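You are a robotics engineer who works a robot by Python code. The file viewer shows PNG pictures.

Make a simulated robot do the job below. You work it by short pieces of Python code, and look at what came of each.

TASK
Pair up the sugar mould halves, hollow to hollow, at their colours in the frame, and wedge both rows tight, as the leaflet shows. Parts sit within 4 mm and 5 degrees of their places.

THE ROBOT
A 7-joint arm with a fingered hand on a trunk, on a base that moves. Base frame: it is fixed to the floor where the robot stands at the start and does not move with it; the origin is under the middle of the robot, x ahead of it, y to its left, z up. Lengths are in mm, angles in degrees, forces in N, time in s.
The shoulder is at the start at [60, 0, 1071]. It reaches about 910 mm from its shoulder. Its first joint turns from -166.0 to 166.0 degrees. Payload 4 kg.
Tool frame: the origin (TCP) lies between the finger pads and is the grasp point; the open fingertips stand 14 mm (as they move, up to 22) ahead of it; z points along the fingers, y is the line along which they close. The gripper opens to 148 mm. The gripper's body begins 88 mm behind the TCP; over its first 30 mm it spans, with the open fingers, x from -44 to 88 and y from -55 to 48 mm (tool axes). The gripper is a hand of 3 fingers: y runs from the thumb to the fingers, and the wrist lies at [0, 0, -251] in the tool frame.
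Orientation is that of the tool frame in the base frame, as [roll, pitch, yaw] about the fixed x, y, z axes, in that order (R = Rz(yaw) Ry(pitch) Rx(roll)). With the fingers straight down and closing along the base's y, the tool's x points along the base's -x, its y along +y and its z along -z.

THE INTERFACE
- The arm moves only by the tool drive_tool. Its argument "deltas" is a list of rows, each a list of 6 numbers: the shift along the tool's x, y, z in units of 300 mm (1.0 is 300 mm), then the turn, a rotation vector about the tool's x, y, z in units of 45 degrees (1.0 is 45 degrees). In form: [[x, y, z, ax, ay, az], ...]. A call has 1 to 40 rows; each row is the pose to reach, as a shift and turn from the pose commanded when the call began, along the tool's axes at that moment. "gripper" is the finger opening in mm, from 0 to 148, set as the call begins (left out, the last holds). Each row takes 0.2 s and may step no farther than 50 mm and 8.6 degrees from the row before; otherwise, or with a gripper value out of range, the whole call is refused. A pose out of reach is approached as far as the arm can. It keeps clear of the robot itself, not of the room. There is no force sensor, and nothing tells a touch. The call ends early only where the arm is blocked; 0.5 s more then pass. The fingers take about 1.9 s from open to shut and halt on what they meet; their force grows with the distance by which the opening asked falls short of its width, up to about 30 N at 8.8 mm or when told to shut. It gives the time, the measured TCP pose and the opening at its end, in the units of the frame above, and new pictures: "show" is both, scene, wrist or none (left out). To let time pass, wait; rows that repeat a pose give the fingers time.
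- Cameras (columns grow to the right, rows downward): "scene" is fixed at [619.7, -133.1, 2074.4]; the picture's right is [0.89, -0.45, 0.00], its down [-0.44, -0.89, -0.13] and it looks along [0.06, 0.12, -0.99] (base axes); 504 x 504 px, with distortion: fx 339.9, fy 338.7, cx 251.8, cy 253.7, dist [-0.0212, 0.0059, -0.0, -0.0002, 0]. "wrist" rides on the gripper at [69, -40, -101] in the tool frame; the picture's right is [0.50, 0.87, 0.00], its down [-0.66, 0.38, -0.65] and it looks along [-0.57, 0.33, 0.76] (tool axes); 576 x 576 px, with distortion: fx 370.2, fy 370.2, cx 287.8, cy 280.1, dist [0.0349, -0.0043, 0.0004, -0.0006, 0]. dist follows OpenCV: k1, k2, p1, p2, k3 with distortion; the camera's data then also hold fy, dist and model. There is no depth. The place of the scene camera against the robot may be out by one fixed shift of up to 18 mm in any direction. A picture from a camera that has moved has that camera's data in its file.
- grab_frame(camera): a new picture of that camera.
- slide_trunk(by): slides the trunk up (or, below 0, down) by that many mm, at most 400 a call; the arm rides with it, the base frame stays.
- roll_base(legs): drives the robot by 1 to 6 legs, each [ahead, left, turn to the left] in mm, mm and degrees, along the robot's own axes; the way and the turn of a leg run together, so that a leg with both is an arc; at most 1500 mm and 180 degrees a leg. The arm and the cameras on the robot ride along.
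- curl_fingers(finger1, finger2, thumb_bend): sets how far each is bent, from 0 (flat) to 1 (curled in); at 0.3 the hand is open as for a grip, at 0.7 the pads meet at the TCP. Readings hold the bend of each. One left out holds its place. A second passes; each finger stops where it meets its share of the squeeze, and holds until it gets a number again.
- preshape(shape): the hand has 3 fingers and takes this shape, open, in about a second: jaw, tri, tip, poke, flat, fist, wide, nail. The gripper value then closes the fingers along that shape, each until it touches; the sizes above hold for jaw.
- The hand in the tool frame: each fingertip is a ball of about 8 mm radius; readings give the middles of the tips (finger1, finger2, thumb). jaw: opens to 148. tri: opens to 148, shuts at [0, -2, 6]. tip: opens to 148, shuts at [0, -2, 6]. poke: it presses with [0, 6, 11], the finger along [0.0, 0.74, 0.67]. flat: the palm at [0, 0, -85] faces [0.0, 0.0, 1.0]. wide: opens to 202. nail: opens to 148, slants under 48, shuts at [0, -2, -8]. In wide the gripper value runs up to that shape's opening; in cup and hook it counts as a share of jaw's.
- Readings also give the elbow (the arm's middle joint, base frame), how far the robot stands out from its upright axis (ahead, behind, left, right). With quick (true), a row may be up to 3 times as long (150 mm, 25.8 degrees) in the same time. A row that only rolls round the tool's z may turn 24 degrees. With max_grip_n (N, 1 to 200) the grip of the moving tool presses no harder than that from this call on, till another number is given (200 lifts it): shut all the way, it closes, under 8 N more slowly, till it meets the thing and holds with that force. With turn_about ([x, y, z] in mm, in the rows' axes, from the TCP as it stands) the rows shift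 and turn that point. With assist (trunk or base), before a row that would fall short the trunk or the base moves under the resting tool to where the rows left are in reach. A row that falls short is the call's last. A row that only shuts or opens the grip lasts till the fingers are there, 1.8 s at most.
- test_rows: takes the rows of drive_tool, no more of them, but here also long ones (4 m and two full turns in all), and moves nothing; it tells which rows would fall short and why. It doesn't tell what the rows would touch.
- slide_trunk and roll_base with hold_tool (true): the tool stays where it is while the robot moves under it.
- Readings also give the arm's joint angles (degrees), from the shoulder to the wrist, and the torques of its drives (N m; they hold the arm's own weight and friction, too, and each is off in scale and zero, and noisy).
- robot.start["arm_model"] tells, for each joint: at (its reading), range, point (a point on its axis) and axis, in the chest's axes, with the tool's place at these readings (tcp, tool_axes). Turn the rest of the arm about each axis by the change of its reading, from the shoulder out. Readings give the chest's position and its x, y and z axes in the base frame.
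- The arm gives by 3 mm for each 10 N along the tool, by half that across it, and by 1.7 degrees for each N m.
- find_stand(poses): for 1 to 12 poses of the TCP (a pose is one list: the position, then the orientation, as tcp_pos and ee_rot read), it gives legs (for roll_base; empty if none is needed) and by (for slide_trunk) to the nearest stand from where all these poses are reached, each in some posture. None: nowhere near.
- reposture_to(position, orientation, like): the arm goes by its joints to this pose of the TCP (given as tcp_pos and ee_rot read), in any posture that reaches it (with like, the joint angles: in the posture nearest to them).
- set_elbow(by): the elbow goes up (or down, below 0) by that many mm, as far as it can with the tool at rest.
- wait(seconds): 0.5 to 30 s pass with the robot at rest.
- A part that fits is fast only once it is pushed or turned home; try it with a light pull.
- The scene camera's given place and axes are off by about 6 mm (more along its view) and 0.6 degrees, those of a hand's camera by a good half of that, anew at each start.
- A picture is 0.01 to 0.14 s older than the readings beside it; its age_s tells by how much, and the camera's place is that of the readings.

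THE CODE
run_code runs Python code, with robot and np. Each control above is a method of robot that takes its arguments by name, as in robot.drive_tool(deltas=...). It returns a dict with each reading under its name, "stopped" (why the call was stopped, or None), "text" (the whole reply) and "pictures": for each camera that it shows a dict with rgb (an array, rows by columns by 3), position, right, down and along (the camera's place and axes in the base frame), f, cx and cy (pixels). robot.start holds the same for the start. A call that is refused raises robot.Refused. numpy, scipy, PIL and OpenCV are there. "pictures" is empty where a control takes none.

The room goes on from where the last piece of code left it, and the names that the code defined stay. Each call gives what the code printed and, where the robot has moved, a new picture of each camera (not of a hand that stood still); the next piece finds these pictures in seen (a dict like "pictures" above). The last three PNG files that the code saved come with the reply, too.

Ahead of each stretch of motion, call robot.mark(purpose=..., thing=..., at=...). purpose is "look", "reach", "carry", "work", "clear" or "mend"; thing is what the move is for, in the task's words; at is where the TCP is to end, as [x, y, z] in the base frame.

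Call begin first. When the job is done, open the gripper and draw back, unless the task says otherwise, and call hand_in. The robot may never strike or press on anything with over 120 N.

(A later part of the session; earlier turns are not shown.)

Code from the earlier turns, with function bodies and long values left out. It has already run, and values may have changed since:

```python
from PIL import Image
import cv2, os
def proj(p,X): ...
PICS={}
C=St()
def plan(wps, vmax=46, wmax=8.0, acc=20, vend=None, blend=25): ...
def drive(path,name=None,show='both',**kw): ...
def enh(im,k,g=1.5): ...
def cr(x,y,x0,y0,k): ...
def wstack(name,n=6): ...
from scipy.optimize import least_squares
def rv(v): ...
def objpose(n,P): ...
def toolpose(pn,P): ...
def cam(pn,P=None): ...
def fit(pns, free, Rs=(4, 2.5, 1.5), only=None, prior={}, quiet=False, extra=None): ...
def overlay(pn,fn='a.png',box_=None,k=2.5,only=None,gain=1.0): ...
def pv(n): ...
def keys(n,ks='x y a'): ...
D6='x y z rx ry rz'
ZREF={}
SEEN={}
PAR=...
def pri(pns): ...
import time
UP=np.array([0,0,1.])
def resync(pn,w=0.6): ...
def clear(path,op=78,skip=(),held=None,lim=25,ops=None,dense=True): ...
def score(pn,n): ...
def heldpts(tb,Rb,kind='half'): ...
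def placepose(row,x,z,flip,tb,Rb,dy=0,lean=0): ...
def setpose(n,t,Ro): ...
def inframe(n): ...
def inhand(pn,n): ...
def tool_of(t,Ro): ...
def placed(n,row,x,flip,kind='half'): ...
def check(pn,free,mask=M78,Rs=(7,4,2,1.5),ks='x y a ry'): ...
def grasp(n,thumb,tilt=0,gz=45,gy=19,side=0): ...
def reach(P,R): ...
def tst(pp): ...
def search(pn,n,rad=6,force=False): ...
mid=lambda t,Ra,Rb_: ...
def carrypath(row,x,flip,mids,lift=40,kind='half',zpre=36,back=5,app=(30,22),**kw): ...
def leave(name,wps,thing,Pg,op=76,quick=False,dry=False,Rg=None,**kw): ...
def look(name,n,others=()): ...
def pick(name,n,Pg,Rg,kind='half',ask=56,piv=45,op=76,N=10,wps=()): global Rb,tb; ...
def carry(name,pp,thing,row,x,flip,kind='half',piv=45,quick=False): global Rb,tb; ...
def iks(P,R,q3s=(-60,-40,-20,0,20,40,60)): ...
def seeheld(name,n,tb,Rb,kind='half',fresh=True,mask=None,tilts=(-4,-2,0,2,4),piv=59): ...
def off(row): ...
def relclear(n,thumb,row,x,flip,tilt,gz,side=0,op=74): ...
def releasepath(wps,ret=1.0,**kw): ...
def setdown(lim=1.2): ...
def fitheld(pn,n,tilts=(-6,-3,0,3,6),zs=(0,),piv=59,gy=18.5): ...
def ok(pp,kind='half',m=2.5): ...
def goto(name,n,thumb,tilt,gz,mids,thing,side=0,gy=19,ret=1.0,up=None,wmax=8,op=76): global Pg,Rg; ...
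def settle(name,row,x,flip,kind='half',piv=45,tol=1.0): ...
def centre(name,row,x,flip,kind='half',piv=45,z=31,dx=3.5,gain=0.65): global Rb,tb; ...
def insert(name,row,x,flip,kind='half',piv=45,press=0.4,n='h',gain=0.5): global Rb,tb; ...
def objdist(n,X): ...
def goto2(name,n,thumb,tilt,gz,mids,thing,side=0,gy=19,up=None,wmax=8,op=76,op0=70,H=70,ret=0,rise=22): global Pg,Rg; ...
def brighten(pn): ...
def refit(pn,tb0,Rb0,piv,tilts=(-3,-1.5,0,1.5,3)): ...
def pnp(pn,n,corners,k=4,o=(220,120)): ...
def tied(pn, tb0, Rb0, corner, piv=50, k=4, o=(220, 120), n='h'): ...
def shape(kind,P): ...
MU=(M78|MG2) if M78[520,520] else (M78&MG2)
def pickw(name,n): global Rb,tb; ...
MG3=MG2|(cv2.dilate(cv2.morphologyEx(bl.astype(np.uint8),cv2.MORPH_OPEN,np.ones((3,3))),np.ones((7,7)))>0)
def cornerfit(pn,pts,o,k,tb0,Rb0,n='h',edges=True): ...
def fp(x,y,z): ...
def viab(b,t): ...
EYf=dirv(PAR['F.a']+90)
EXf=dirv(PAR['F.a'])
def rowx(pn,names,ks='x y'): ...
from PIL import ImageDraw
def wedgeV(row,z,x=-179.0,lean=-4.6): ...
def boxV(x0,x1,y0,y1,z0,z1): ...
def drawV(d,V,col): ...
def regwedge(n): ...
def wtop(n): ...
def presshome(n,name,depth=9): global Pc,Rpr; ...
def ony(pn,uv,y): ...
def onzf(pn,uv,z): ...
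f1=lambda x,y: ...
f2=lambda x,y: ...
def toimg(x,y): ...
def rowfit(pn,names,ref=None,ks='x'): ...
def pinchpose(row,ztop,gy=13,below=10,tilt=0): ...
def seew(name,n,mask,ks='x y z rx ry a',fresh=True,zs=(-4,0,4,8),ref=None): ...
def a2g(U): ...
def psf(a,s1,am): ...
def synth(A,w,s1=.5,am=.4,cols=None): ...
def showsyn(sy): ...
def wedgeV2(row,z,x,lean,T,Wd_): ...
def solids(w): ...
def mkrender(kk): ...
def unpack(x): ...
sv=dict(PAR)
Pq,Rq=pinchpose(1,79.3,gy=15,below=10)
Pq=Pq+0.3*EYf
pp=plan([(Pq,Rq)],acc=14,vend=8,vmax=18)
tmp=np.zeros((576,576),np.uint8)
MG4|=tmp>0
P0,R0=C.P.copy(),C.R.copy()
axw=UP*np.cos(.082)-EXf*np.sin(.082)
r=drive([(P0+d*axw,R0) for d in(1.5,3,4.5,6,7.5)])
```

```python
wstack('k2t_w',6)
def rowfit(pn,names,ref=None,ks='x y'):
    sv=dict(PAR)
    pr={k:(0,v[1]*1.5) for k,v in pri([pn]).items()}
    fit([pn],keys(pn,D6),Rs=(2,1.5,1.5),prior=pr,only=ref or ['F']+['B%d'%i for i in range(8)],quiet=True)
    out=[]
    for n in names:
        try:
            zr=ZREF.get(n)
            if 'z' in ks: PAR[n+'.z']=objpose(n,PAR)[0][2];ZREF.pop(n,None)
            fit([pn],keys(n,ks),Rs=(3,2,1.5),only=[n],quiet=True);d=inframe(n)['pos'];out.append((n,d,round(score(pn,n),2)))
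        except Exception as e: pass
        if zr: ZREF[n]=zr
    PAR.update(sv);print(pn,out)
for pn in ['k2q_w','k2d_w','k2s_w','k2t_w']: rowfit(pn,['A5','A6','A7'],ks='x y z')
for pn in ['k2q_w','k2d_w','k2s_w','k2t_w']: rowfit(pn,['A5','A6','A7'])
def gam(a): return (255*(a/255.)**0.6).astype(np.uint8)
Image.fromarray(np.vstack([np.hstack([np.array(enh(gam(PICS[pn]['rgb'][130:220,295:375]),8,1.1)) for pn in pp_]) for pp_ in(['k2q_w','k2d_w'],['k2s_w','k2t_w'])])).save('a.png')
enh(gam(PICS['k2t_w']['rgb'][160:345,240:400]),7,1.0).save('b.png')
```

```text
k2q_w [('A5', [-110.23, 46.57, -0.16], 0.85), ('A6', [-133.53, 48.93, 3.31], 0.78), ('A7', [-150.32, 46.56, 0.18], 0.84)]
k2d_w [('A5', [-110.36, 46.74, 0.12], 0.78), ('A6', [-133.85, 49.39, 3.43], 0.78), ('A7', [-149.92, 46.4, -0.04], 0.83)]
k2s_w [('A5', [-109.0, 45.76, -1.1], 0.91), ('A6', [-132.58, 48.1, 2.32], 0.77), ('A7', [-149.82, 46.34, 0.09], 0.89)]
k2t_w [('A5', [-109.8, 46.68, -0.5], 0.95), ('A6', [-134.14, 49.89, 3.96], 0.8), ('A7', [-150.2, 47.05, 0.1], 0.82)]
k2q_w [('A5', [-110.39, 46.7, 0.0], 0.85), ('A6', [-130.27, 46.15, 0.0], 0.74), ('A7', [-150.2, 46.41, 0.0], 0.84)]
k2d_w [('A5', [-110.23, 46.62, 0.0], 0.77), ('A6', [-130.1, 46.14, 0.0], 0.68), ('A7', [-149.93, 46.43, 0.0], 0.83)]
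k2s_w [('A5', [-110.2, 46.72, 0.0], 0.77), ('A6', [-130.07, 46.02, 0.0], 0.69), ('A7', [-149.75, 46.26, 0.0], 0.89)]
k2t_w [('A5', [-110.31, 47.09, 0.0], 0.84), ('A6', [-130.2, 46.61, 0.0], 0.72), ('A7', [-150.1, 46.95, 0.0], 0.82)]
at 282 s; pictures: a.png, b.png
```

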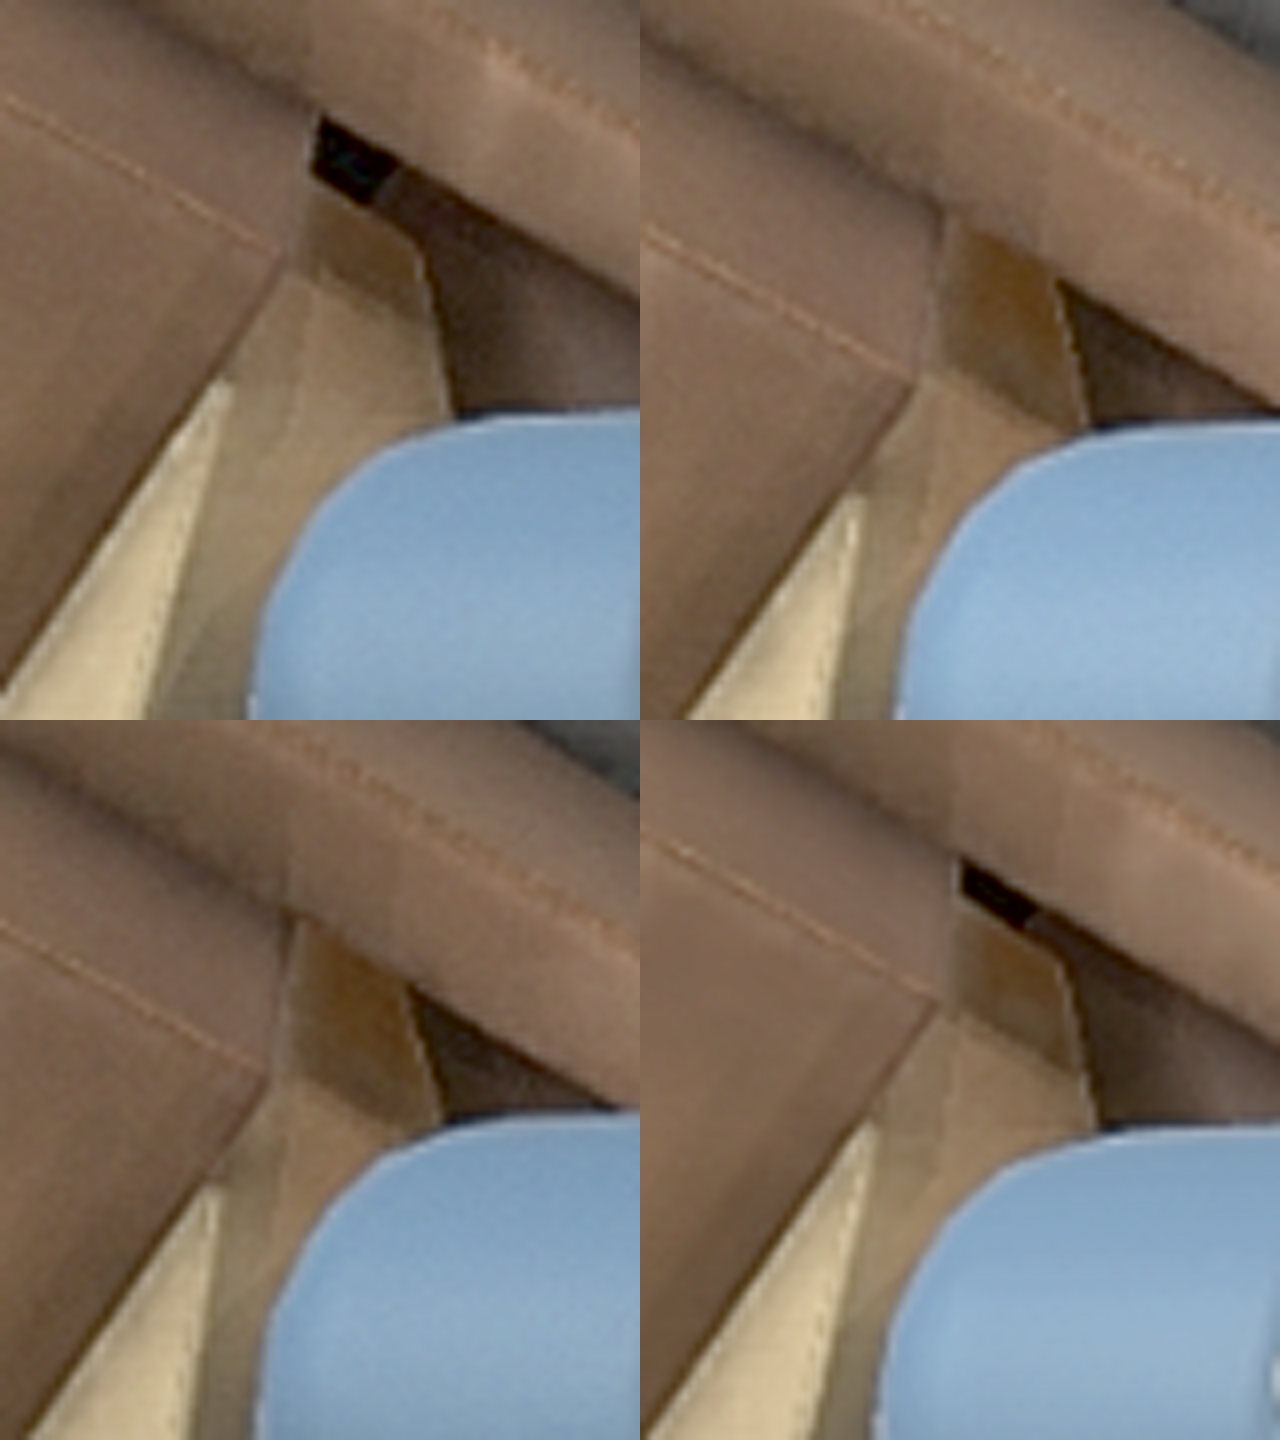

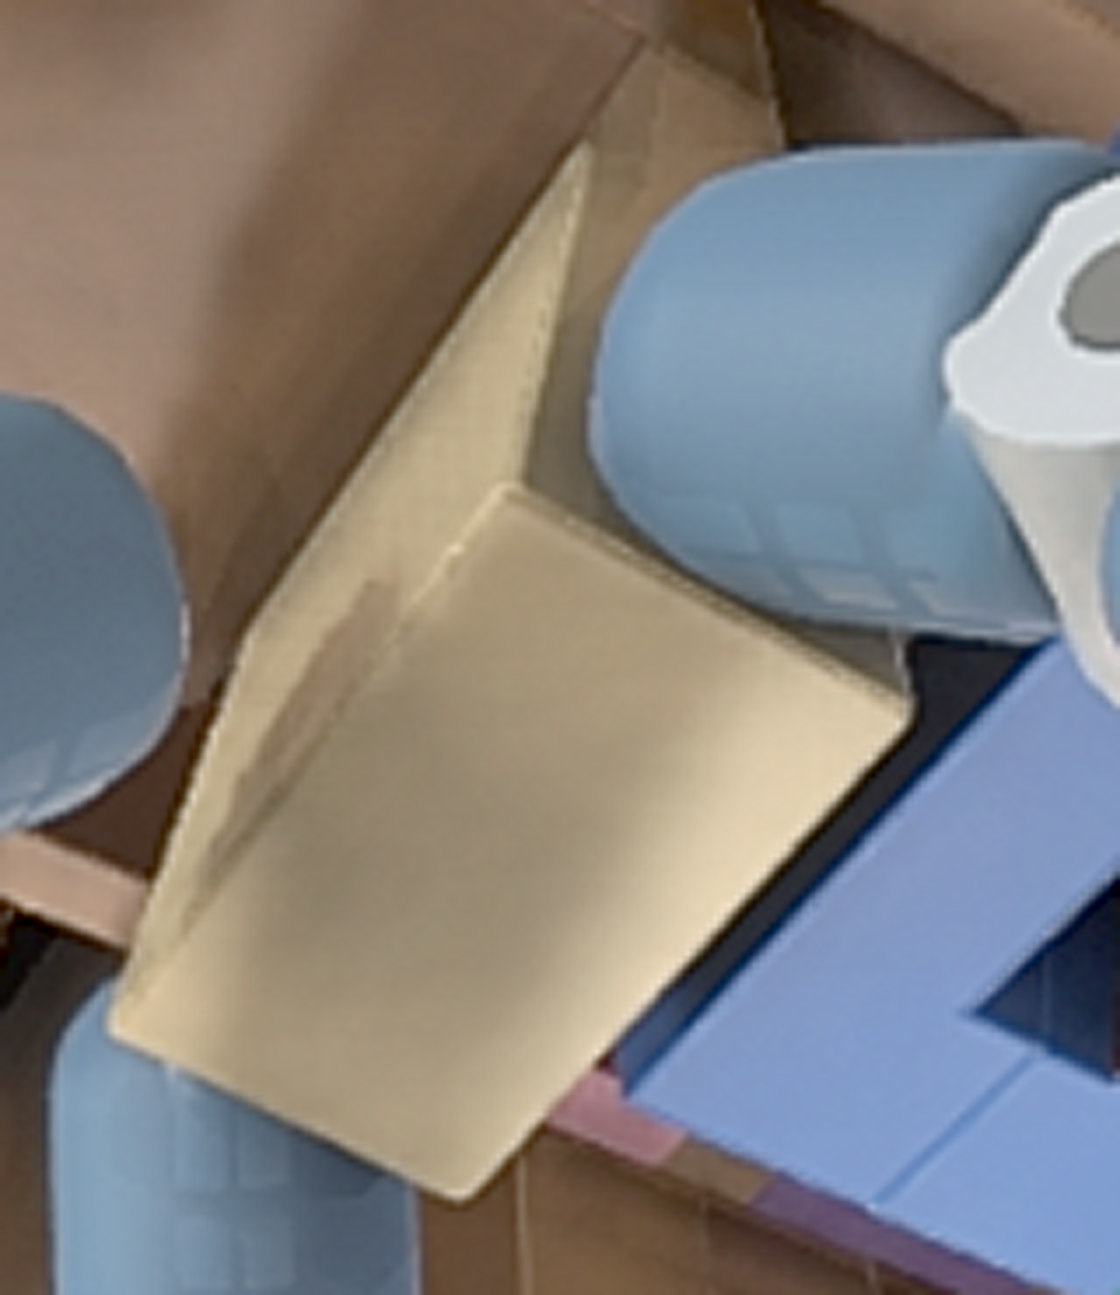

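```python
def topfit(pn,pts,o,k,lean=-4.6,T=22.0,W=39.4):
    # pts: back-near, front-near, front-far, back-far corners (bevel middles); frame coordinates of the top's middle
    c=cam(pn);Ft,FR=objpose('F',PAR);m=np.array([cr(x,y,o[0],o[1],k) for x,y in pts])
    L_=np.array([[-T/2,W/2,0],[T/2,W/2,0],[T/2,-W/2,0],[-T/2,-W/2,0]])
    f=lambda x:np.r_[(proj(c,((L_@rv([x[3],lean,x[4]]).T+x[:3])@FR.T+Ft))-m).ravel(),x[3]*0.3,x[4]*0.5]
    s=least_squares(f,[-186,47,85,0,0]);print(pn,'top middle',s.x.round(2),'res',s.fun.round(1));return s.x
topfit('k2t_w',[(507,487),(912,712),(462,1198),(112,1030)],(240,160),7)
topfit('k2s_w',[(467,592),(690,712),(432,1005),(231,908)],(200,80),4)
topfit('k2r_w',[(517,382),(792,545),(472,952),(217,820)],(230,120),6)
topfit('k2d_w',[(454,553),(688,678),(427,957),(221,858)],(200,100),4)
topfit('k2q_w',[(440,518),(667,646),(417,927),(213,828)],(200,100),4)
for pn in['k2t_w','k2s_w']: print(toolpose(pn,PAR)[0])
```

```text
k2t_w top middle [-186.9   45.8   87.7    0.5   -0.1] res [ 0.3  0.2 -0.1 -0.2  0.2 -0.2 -0.4  0.2  0.1 -0. ]
k2s_w top middle [-184.3   46.8   78.    -2.4   -0.6] res [-0.3 -0.7  0.   0.9  0.2 -0.3  0.2  0.2 -0.7 -0.3]
k2r_w top middle [-184.5   47.3   78.3   -2.3   -0.2] res [-0.4 -0.3  0.2  0.5  0.  -0.2  0.2 -0.  -0.7 -0.1]
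k2d_w top middle [-185.4   47.2   82.4   -0.6   -0. ] res [-0.  -0.4  0.   0.4 -0.1 -0.5  0.1  0.5 -0.2 -0. ]
k2q_w top middle [-187.2   46.3   90.8   -1.4   -0.5] res [-0.2  0.2  0.4 -0.1 -0.3 -0.5  0.1  0.5 -0.4 -0.3]
[745.8 173.1 927.7]
[747.4 173.4 919.1]
at 282 s; pictures: none, as the robot has not moved
```

```python
P0,R0=C.P.copy(),C.R.copy();P1=P0+2.0*UP+0.8*EYf
robot.mark(purpose='mend',thing='wedge',at=P1.round().tolist())
r=drive([((P0+P1)/2,R0),(P1,R0)]);time.sleep(0.4)
seew('k2u','WA',MG4,zs=(2,3,4))
r=drive([(P1-1*EXf,R0),(P1-2*EXf,R0)],gripper=58);print(r['fingertips'],r['joint torques']);time.sleep(1.0)
seew('k2v','WA',MU,zs=(-8,-6,-4,-2,0))
overlay('k2u_w','a.png',k=4,box_=(200,100,460,380));overlay('k2v_w','b.png',k=4,box_=(200,100,460,380))
```

```text
t 283.3 tcp [747.2, 174.0, 931.4] err [ 1.1 -0.6  2.1] [0.27, 0.23, -0.32] open 40.4 q [-28.1, 37.9, -8.1, 98.3, 7.7, 44.4, 26.5] chest [223.3, 40.9, 1144.2]
WA 0.58 {'pos': [-181.28, 48.26, 16.06], 'yaw': -0.52, 'lean_x': -5.61, 'lean_y': 0.93} top 95.66 seen tcp [745.9 174.1 929.1] cmd [746.1 174.6 929.3]
t 284.5 tcp [744.9, 176.2, 930.6] err [0.7 1.1 1.3] [0.37, 0.21, -0.32] open 59.0 q [-28.2, 37.7, -8.1, 98.6, 7.7, 44.3, 26.6] chest [223.0, 41.1, 1144.2]
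[[31.7, 19.3, 5.2], [-32.7, 19.1, 5.6], [-0.2, -36.4, 5.3]] [-0.22, -17.04, -0.33, -5.04, 0.03, 0.05, 0.01]
WA 0.71 {'pos': [-180.17, 48.04, 6.12], 'yaw': 0.23, 'lean_x': -4.52, 'lean_y': 0.1} top 85.87 seen tcp [744.  175.2 929.7] cmd [744.2 175.1 929.3]
at 285 s; pictures: scene, wrist, a.png, b.png
```

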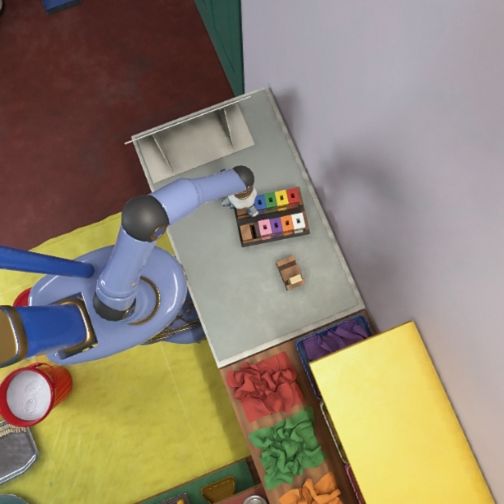

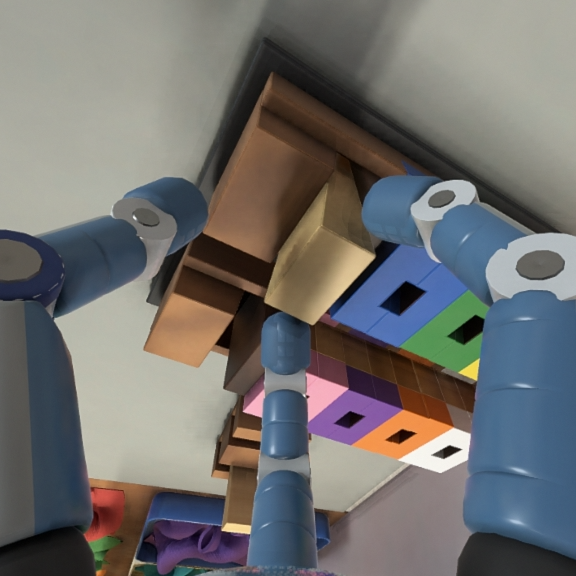

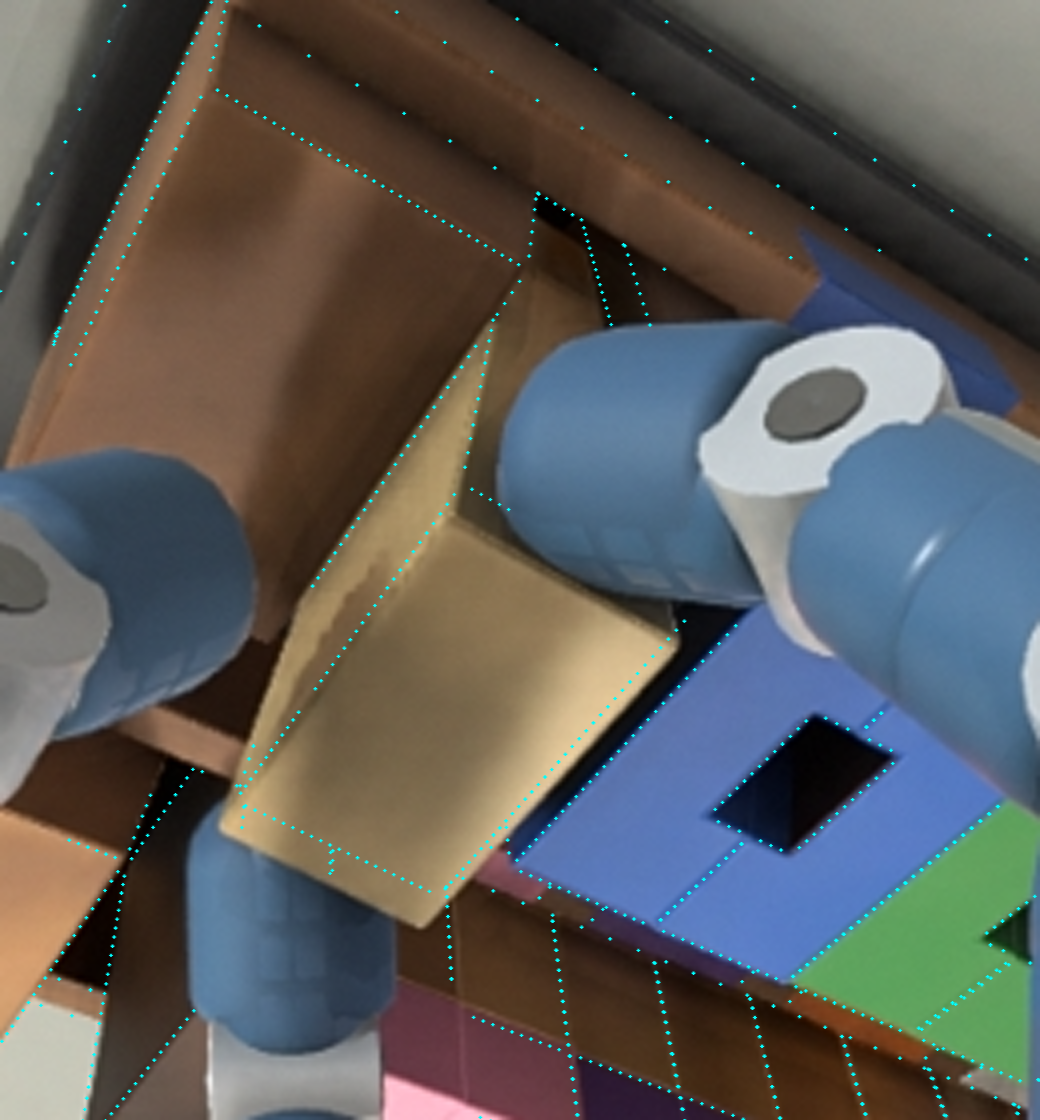

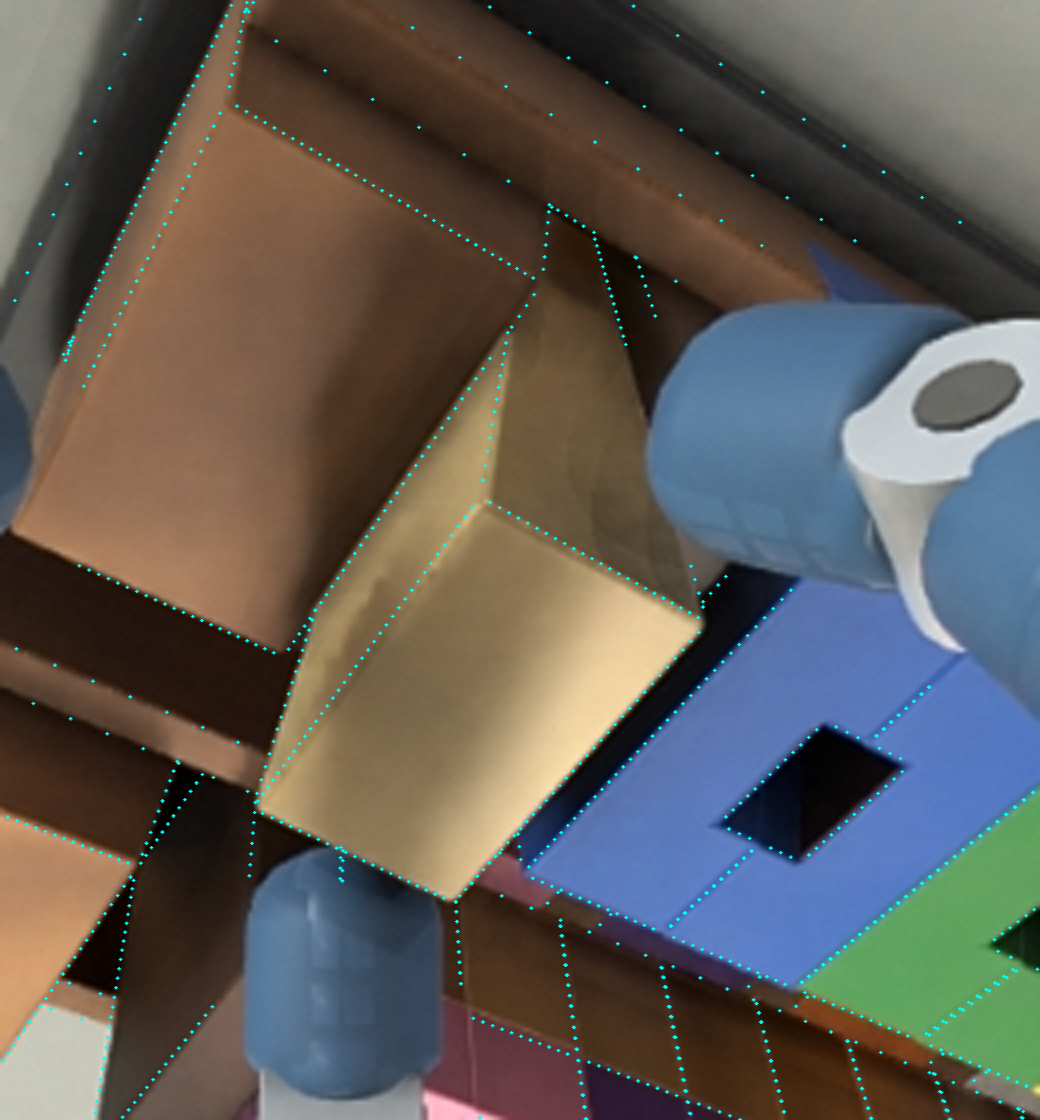

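```python
topfit('k2u_w',[(452,516),(679,644),(423,926),(219,829)],(200,100),4)
topfit('k2v_w',[(484,502),(704,624),(453,901),(259,804)],(200,100),4)
wstack('k2v_w',6)
enh(PICS['k2v_w']['rgb'][130:345,250:400],7,1.3).save('a.png')
```

```text
k2u_w top middle [-187.2   46.9   89.1   -0.5   -0.5] res [-0.2  0.   0.2 -0.  -0.2 -0.2  0.2  0.2 -0.2 -0.2]
k2v_w top middle [-185.7   47.5   84.7   -0.1   -0. ] res [ 0.1 -0.1  0.   0.1 -0.  -0.6 -0.2  0.6 -0.  -0. ]
at 285 s; pictures: a.png
```

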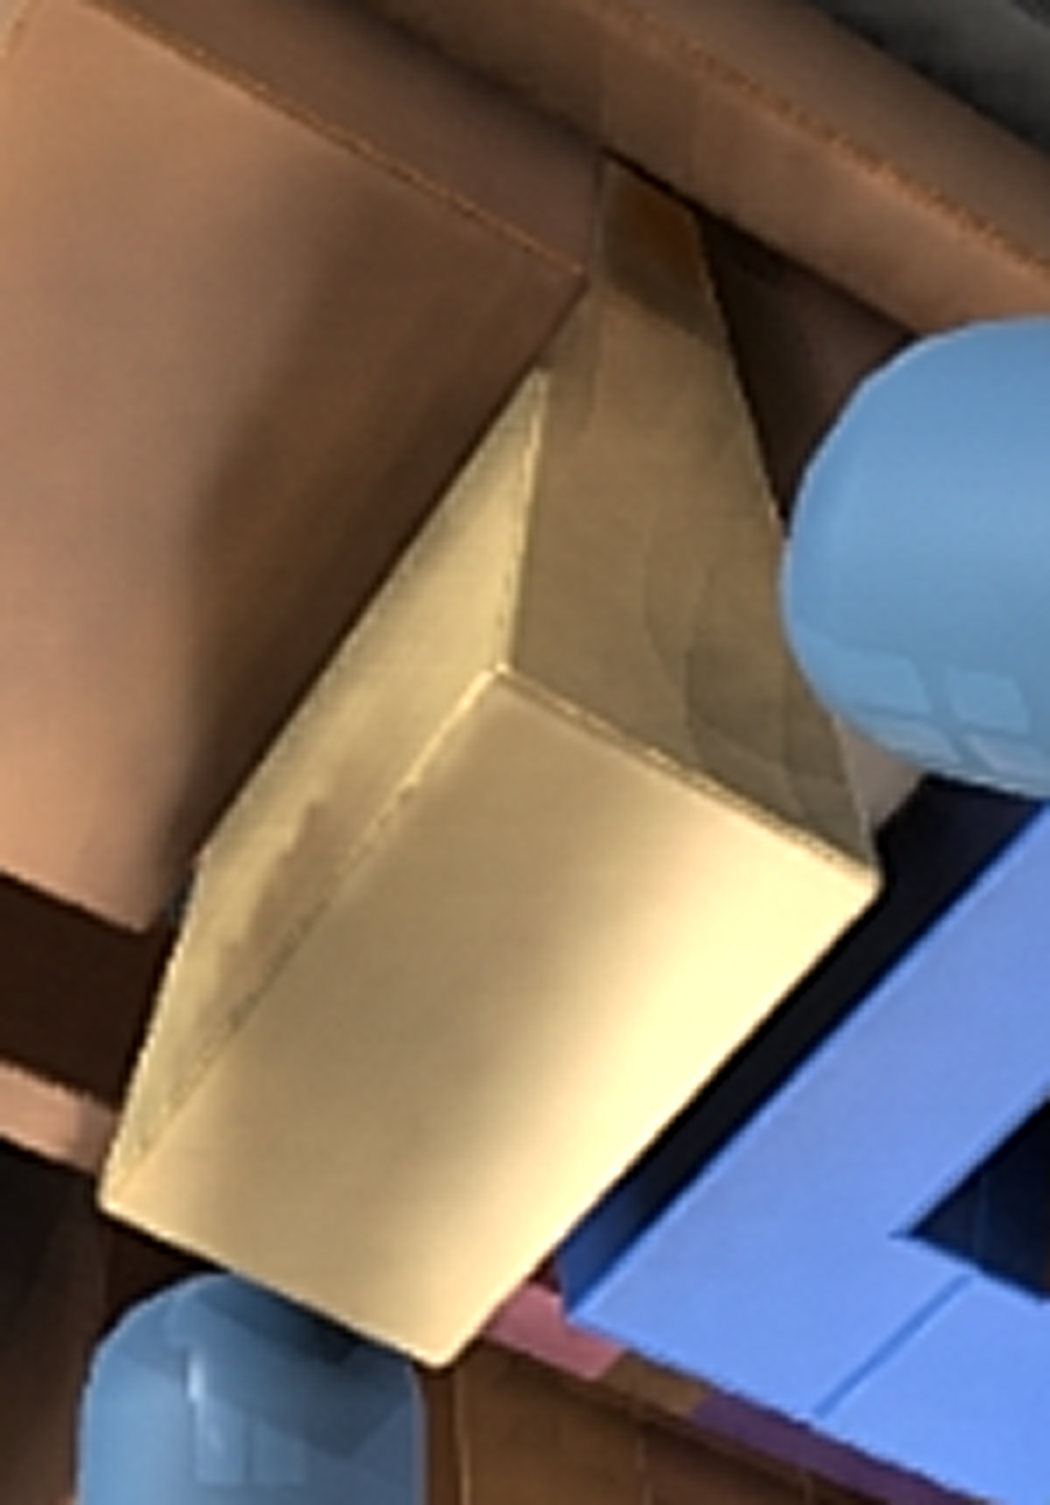

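```python
Vs,E=shape('frame',PAR);print(len(Vs),E.shape)
print([e.round(2).tolist() for e in E if abs(e[0,0]-e[1,0])<1e-6 and abs(e[0,2]-PAR['rH'])<1e-6 and abs(e[1,2]-PAR['rH'])<1e-6 and e[0,1]>70][:12])
cand=[pn for pn in PICS if pn.endswith('_w') and pn+'.x' in PAR and 'F' in SEEN.get(pn,[])]
print(len(cand),cand)
```

```text
9 (136, 2, 3)
[[[0.0, 73.9, 27.75], [0.0, 81.8, 27.75]], [[-225.74, 81.8, 27.75], [-225.74, 73.9, 27.75]]]
114 ['s_w', 'b1_w', 'v1_w', 'v2_w', 'r2a_w', 'r1a_w', 'r1g_w', 'r1g2_w', 'r1p_w', 'r1p2_w', 'r1q_w', 'r1d_w', 'r1o_w', 'm1_w', 'm1b_w', 'm2_w', 'm3_w', 'm4_w', 'r2b_w', 'r2g_w', 'r2p_w', 'r2d_w', 'y2a_w', 'y2g_w', 'y2p_w', 'y2d_w', 'y1a_w', 'y1b_w', 'y1g_w', 'y1p_w', 'y1q_w', 'y1q2_w', 'y1r_w', 'y1s_w', 'y1d_w', 'g1a_w', 'g1g_w', 'g1p_w', 'g1q_w', 'g1d_w', 'g2a_w', 'g2g_w', 'g2p_w', 'g2q_w', 'g2d_w', 'b2a_w', 'b2g_w', 'b2p_w', 'b2q_w', 'b2d_w', 'b1a_w', 'b1g_w', 'b1p_w', 'b1d_w', 'w1a_w', 'w1g_w', 'w1p_w', 'w1d_w', 'w1e_w', 'w2a_w', 'w2b_w', 'w2g_w', 'w2p_w', 'w2r_w', 'w2q_w', 'w2d_w', 'o2a_w', 'o2g_w', 'o2p_w', 'o2d_w', 'o1a_w', 'o1g_w', 'o1p_w', 'o1q_w', 'o1d_w', 'v1a_w', 'v1g_w', 'v1p_w', 'v1q_w', 'v1r_w', 'v1d_w', 'v2a_w', 'v2g_w', 'v2p_w', 'v2q_w', 'v2d_w', 'p1a_w', 'p1g_w', 'p1p_w', 'p1q_w', 'p1d_w', 'p2a_w', 'p2g_w', 'p2p_w', 'p2d_w', 's2a_w', 's2g_w', 's2p_w', 's2d_w', 's1a_w', 's1g_w', 's1p_w', 's1d_w', 'k2a_w', 'k2g_w', 'k2p_w', 'k2q_w', 'k2d_w', 'k2h2_w', 'k2r_w', 'k2s_w', 'k2t_w', 'k2u_w', 'k2v_w']
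at 285 s; pictures: none, as the robot has not moved
```

```python
print([e.round(2).tolist() for e in E if abs(e[0,0]-e[1,0])<1e-6 and -160<e[0,0]<-1][:8])
def framefit(pns):
    sv=dict(PAR)
    fr=['cP','cL','kN','kB','kT','kW','kH','pN','pF','pW','rS','rT','rH','eT','eH']
    pr={k:(0,v[1]*2) for k,v in pri(pns).items()};pr['rY']=(47,0.001)
    for k in fr: pr[k]=(PAR[k],1.0)
    out=fit(pns,fr+['rY']+sum([keys(pn,D6) for pn in pns],[]),Rs=(2,1.5,1.5),only=['F'],prior=pr,quiet=True)
    print({k:round(float(PAR[k]),2) for k in fr}, {k:round(float(out[k]),3) for k in('cP','kT')} if isinstance(out,dict) else None);PAR.update(sv)
framefit(['v1_w','v2_w','r1p_w','r1q_w','r1d_w','m1_w','m2_w','m3_w','r2p_w','r2d_w'])
framefit(['y2p_w','y2d_w','y1p_w','y1d_w','g1p_w','g1d_w','g2p_w','g2d_w'])
framefit(['w1p_w','w1d_w','w2p_w','w2d_w','o2p_w','o2d_w','o1p_w','o1d_w'])
framefit(['k2h2_w','k2r_w','k2p_w','s1p_w','s2p_w','k2a_w'])
```

```text
[[[-35.12, 73.9, 28.05], [-35.12, 81.8, 28.05]], [[-5.05, 73.9, 28.05], [-5.05, 81.8, 28.05]], [[-75.28, 73.9, 28.05], [-75.28, 81.8, 28.05]], [[-45.21, 73.9, 28.05], [-45.21, 81.8, 28.05]], [[-115.45, 73.9, 28.05], [-115.45, 81.8, 28.05]], [[-85.38, 73.9, 28.05], [-85.38, 81.8, 28.05]], [[-155.62, 73.9, 28.05], [-155.62, 81.8, 28.05]], [[-125.54, 73.9, 28.05], [-125.54, 81.8, 28.05]]]
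{'cP': 40.11, 'cL': 30.05, 'kN': 225.58, 'kB': 184.23, 'kT': 191.76, 'kW': 53.29, 'kH': 49.6, 'pN': 234.3, 'pF': 24.16, 'pW': 90.02, 'rS': 53.9, 'rT': 7.72, 'rH': 27.55, 'eT': 15.39, 'eH': 49.3} {'cP': 0.026, 'kT': 0.273}
{'cP': 40.09, 'cL': 30.0, 'kN': 225.53, 'kB': 183.8, 'kT': 191.65, 'kW': 52.38, 'kH': 49.84, 'pN': 234.37, 'pF': 24.0, 'pW': 90.1, 'rS': 53.94, 'rT': 7.67, 'rH': 27.47, 'eT': 15.38, 'eH': 49.41} {'cP': 0.029, 'kT': 0.146}
{'cP': 40.01, 'cL': 29.94, 'kN': 225.64, 'kB': 184.17, 'kT': 191.4, 'kW': 52.94, 'kH': 49.93, 'pN': 234.3, 'pF': 24.89, 'pW': 90.16, 'rS': 54.54, 'rT': 7.51, 'rH': 28.29, 'eT': 15.8, 'eH': 50.07} {'cP': 0.035, 'kT': 0.243}
{'cP': 40.06, 'cL': 30.11, 'kN': 226.04, 'kB': 183.51, 'kT': 191.83, 'kW': 52.79, 'kH': 49.94, 'pN': 234.86, 'pF': 24.2, 'pW': 91.28, 'rS': 54.28, 'rT': 7.49, 'rH': 27.81, 'eT': 15.75, 'eH': 49.6} {'cP': 0.073, 'kT': 0.252}
at 285 s; pictures: none, as the robot has not moved
```

```python
shape1=shape;PAR['cO']=0.
def shape(kind,P):
    out=shape1(kind,P)
    if kind!='frame': return out
    E=out[1].copy();m=np.abs(E[...,2]-P['rH']-0.3)<1e-6;E[...,0]+=np.where(m,P['cO'],0);return out[0],E
E=shape('frame',PAR)[1];print((np.abs(E[...,2]-PAR['rH']-0.3)<1e-6).all(1).sum())
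def framefit(pns):
    sv=dict(PAR)
    fr=['cP','cO','cL','kN','kB','kT','kW','kH','pN','pF','pW','rS','rT','rH','eT','eH']
    pr={k:(0,v[1]*2) for k,v in pri(pns).items()};pr['rY']=(47,0.001)
    for k in fr: pr[k]=(PAR[k],1.0)
    out=fit(pns,fr+['rY']+sum([keys(pn,D6) for pn in pns],[]),Rs=(2,1.5,1.5),only=['F'],prior=pr,quiet=True)
    print({k:round(float(PAR[k]),2) for k in fr}, {k:round(float(out[k]),3) for k in('cP','cO')});PAR.update(sv)
framefit(['v1_w','v2_w','r1p_w','r1q_w','r1d_w','m1_w','m2_w','m3_w','r2p_w','r2d_w'])
framefit(['y2p_w','y2d_w','y1p_w','y1d_w','g1p_w','g1d_w','g2p_w','g2d_w'])
framefit(['b2p_w','b2d_w','b1p_w','b1d_w','w1p_w','w1d_w','w2p_w','w2d_w','o2p_w','o2d_w','o1p_w','o1d_w'])
framefit(['k2h2_w','k2r_w','k2p_w','s1p_w','s2p_w','k2a_w'])
framefit(['v1_w','v2_w','r1a_w','r2a_w','r2b_w','y2a_w','b1a_w','b1g_w','v2a_w','v2g_w','o2a_w','b2a_w','r1p_w','m1_w','k2h2_w'])
overlay('v1_w','a.png',k=2);overlay('r1p_w','b.png',k=2)
```

```text
32
{'cP': 40.08, 'cO': -0.31, 'cL': 30.03, 'kN': 225.75, 'kB': 184.36, 'kT': 191.92, 'kW': 53.3, 'kH': 49.64, 'pN': 234.47, 'pF': 23.98, 'pW': 90.03, 'rS': 53.93, 'rT': 7.71, 'rH': 27.6, 'eT': 15.28, 'eH': 49.18} {'cP': 0.03, 'cO': 0.076}
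{'cP': 40.14, 'cO': 0.36, 'cL': 30.03, 'kN': 225.38, 'kB': 183.63, 'kT': 191.51, 'kW': 52.39, 'kH': 49.84, 'pN': 234.22, 'pF': 24.24, 'pW': 90.12, 'rS': 53.94, 'rT': 7.68, 'rH': 27.47, 'eT': 15.44, 'eH': 49.57} {'cP': 0.034, 'cO': 0.107}
{'cP': 40.14, 'cO': 0.18, 'cL': 30.03, 'kN': 225.73, 'kB': 183.85, 'kT': 191.72, 'kW': 52.74, 'kH': 49.6, 'pN': 234.46, 'pF': 24.35, 'pW': 90.42, 'rS': 54.49, 'rT': 7.52, 'rH': 27.69, 'eT': 15.58, 'eH': 49.63} {'cP': 0.028, 'cO': 0.071}
{'cP': 40.13, 'cO': 0.43, 'cL': 30.14, 'kN': 225.83, 'kB': 183.3, 'kT': 191.6, 'kW': 52.79, 'kH': 49.9, 'pN': 234.64, 'pF': 24.41, 'pW': 91.29, 'rS': 54.27, 'rT': 7.5, 'rH': 27.76, 'eT': 15.89, 'eH': 49.65} {'cP': 0.084, 'cO': 0.393}
{'cP': 40.09, 'cO': -0.16, 'cL': 30.07, 'kN': 226.07, 'kB': 184.4, 'kT': 191.97, 'kW': 52.74, 'kH': 49.76, 'pN': 234.77, 'pF': 24.45, 'pW': 90.11, 'rS': 53.96, 'rT': 7.77, 'rH': 27.72, 'eT': 15.64, 'eH': 49.16} {'cP': 0.045, 'cO': 0.106}
at 285 s; pictures: a.png, b.png
```

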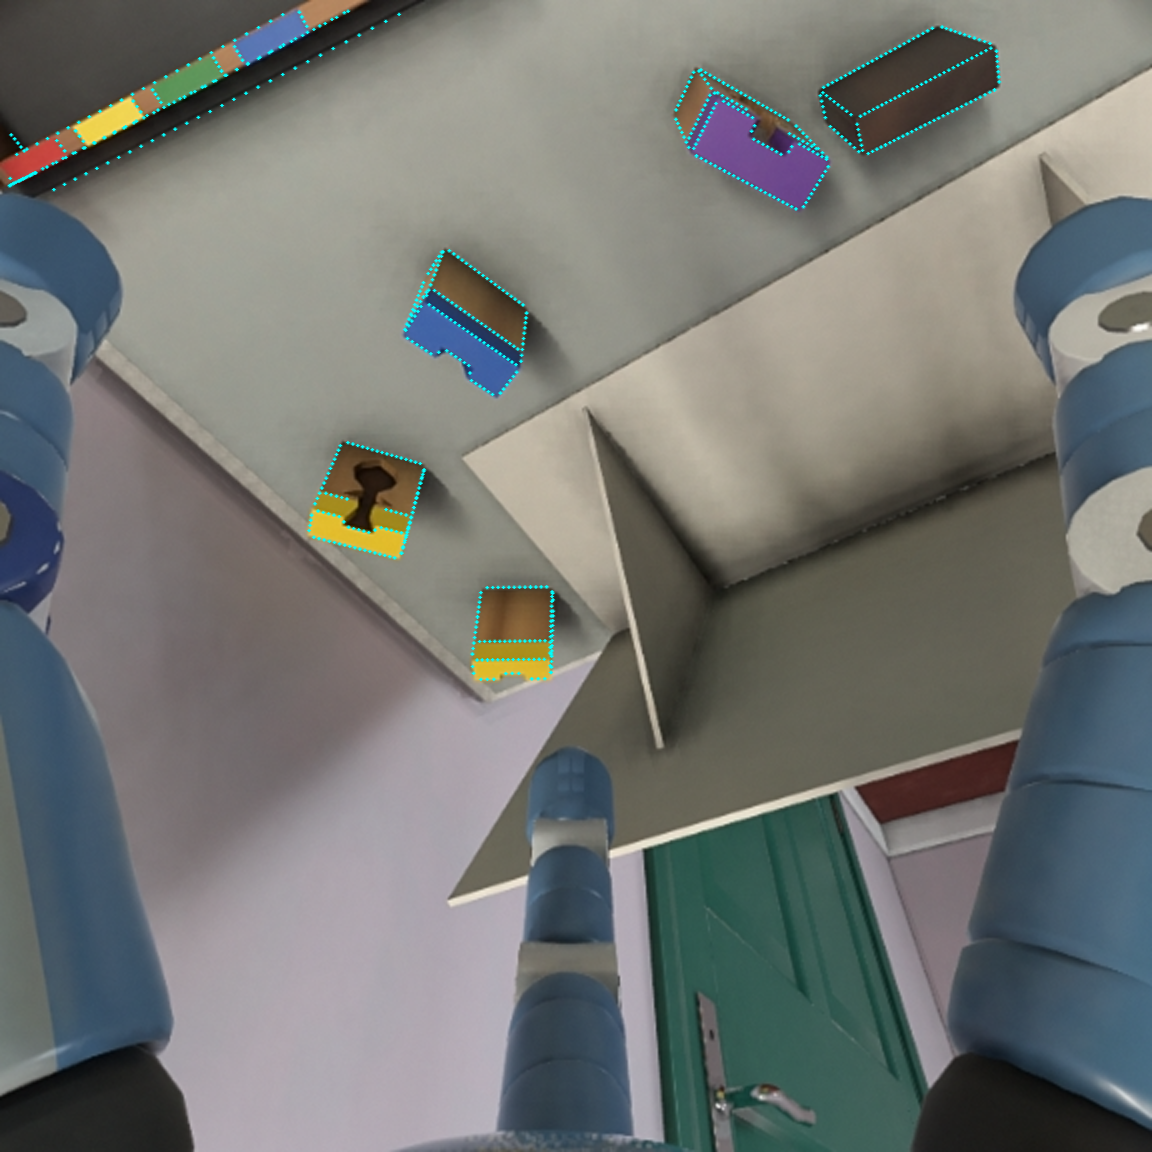

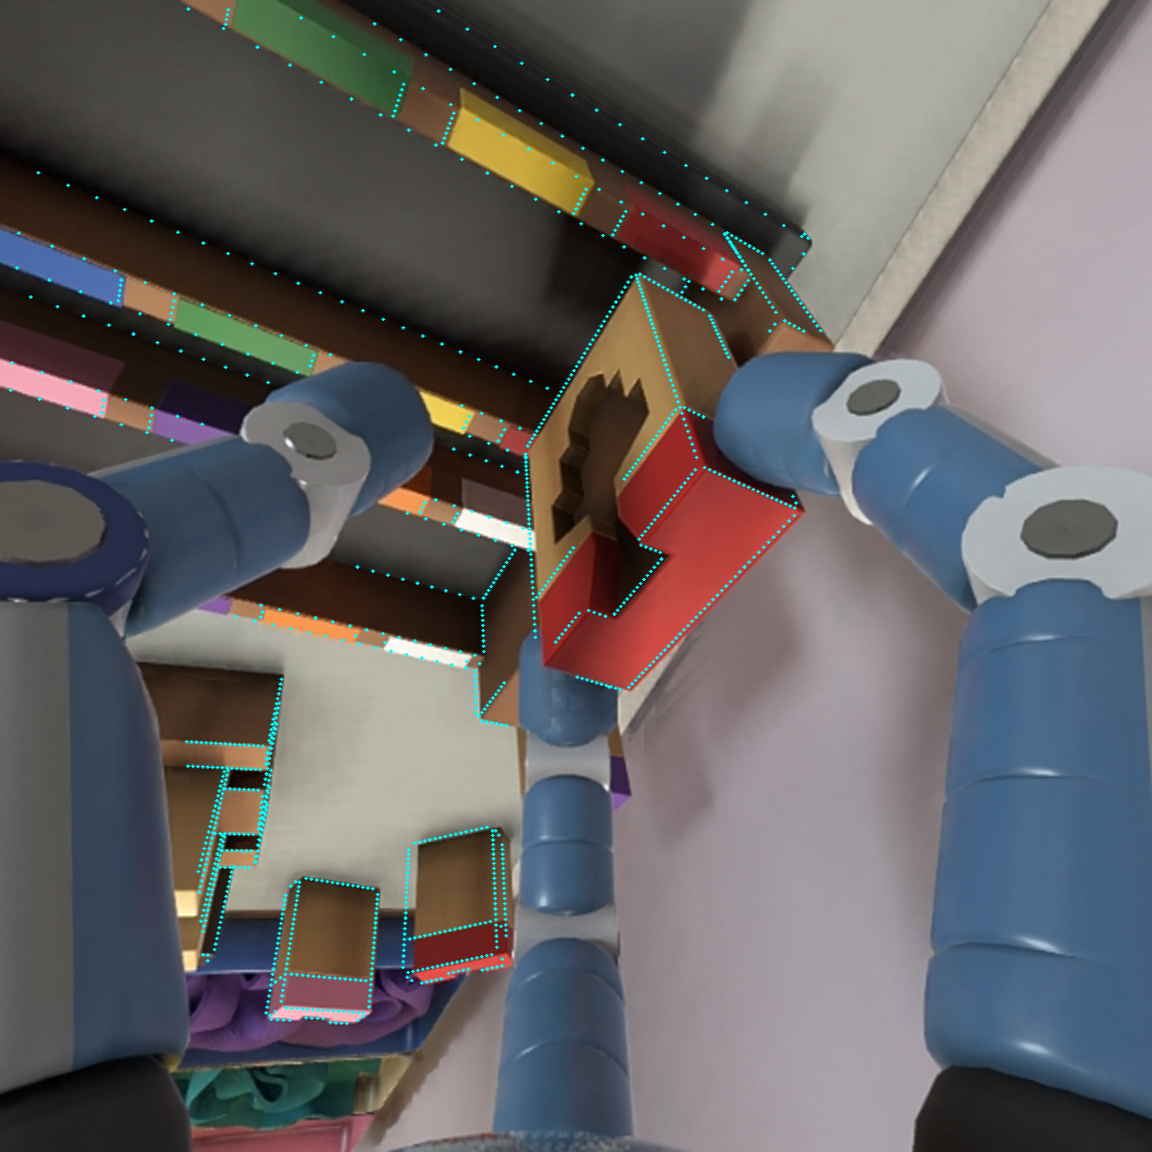

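```python
def tiles(pn,pts,r=12,k=22):
    im_=PICS[pn]['rgb'];out=[];org=[]
    for u in pts:
        x0,y0=int(round(u[0]))-r,int(round(u[1]))-r;org.append((x0,y0))
        a=cv2.resize(im_[y0:y0+2*r,x0:x0+2*r].astype(np.float32),None,fx=k,fy=k,interpolation=cv2.INTER_CUBIC);a=(a-a.min())/(a.max()-a.min())*255
        a[:2]=255;a[:,:2]=255;out.append(a)
    Image.fromarray(np.vstack([np.hstack(out[:3]),np.hstack(out[3:])]).astype(np.uint8)).save('a.png');return org
org=tiles('k2v_w',[cr(x,y,250,130,7) for x,y in[(541,362),(500,667),(878,875),(203,852),(100,1200),(440,1365)]]);print(org)
```

```text
[(315, 169), (309, 213), (363, 243), (267, 239), (252, 289), (300, 313)]
at 285 s; pictures: a.png
```

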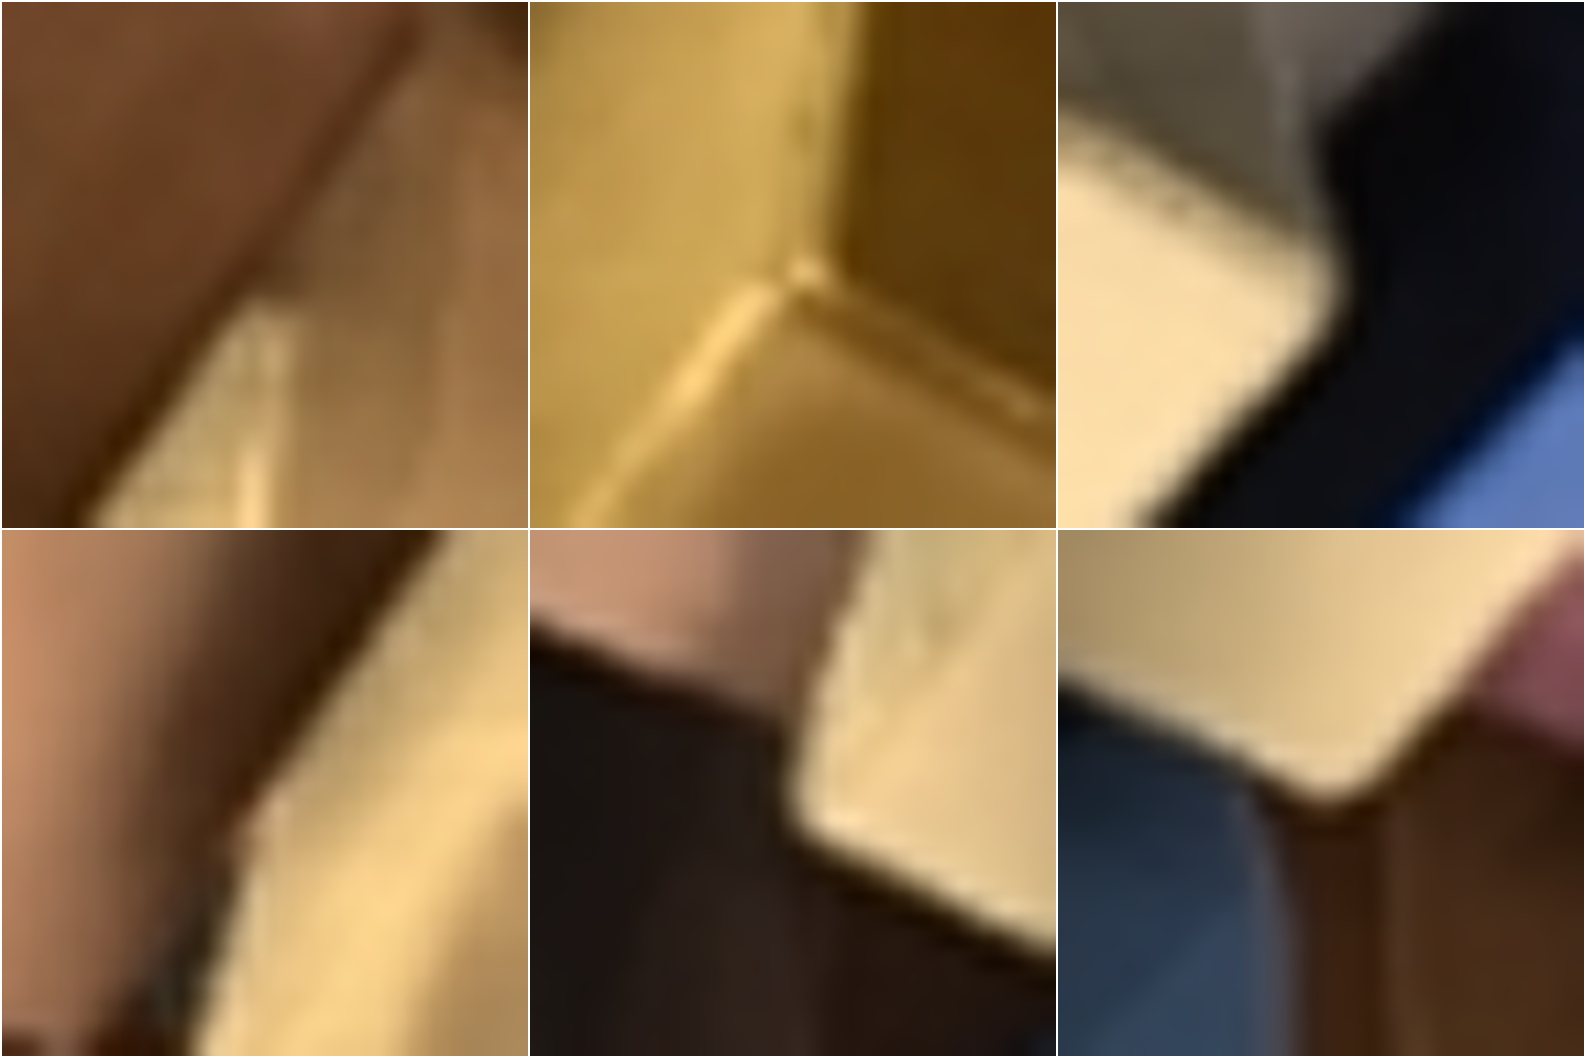

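```python
P_=lambda i,x,y:cr(x,y,org[i][0],org[i][1],22)
a_=onzf('k2v_w',P_(0,270,290),49.8);b_=onzf('k2v_w',P_(3,245,302),49.8);print(a_,b_,a_[1]-b_[1])
for z in(84,85,86,87,88,89):
    c_=onzf('k2v_w',P_(1,277,270),z-0.9-0.3);d_=onzf('k2v_w',P_(4,257,294),z-0.9-0.3);e_=onzf('k2v_w',P_(5,275,285),z+0.9-0.3)
    print(z,c_,d_,e_,round(c_[1]-d_[1],2))
```

```text
[-192.    68.    49.8] [-192.1   28.2   49.8] 39.88000000000001
84 [-196.2   66.8   82.8] [-196.4   26.3   82.8] [-174.    26.1   84.6] 40.5
85 [-196.6   67.3   83.8] [-196.8   27.2   83.8] [-174.7   27.    85.6] 40.11
86 [-197.    67.8   84.8] [-197.2   28.1   84.8] [-175.3   27.9   86.6] 39.71
87 [-197.4   68.3   85.8] [-197.6   29.    85.8] [-175.9   28.8   87.6] 39.32
88 [-197.8   68.8   86.8] [-198.    29.9   86.8] [-176.5   29.7   88.6] 38.93
89 [-198.2   69.3   87.8] [-198.4   30.8   87.8] [-177.2   30.6   89.6] 38.53
at 285 s; pictures: none, as the robot has not moved
```

```python
def strip(pn,ptsf):
    c=cam(pn);Ft,FR=objpose('F',PAR);sh=ptsf.shape[:2];u=proj(c,ptsf.reshape(-1,3)@FR.T+Ft).reshape(*sh,2).astype(np.float32)
    im_=PICS[pn].get('raw',PICS[pn]['rgb'])
    return cv2.remap(im_.astype(np.float32),u[...,0],u[...,1],cv2.INTER_CUBIC)
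def sideview(pn,row=1,side=1,fn='a.png'):
    xs=np.arange(-180,5,0.125);yc=row*47
    top=np.stack(np.broadcast_arrays(xs[None],yc+side*np.arange(10,26,0.125)[:,None],69.9),-1)
    sd=np.stack(np.broadcast_arrays(xs[None],yc+side*26,np.arange(70,28,-0.125)[:,None]),-1)
    rl=np.stack(np.broadcast_arrays(xs[None],yc+side*np.arange(27,35,0.125)[:,None],28.2),-1)
    a=np.vstack([strip(pn,p_.astype(float)) for p_ in(top,sd,rl)]);I=Image.fromarray((255*np.clip(a/255*1.3,0,1)**.7).astype(np.uint8));d=ImageDraw.Draw(I)
    for x in range(0,-161,-20): d.line([((x+180)*8,0),((x+180)*8,25)],fill=(255,255,255));d.line([((x+180)*8,440),((x+180)*8,470)],fill=(255,255,255))
    for i in range(4):
        for x in(-40*i-5,-40*i-35): d.line([((x+180)*8,510),((x+180)*8,528)],fill=(255,255,255))
    I.save(fn)
sv=dict(PAR);PAR['cP']=40.1
pr={k:(0,v[1]*2) for k,v in pri(['k2h2_w']).items()}
fit(['k2h2_w'],keys('k2h2_w',D6),Rs=(2,1.5,1.5),prior=pr,only=['F']);sideview('k2h2_w');PAR.update(sv)
```

```text
k2h2_w 527 med 0.25 |
at 285 s; pictures: a.png
```

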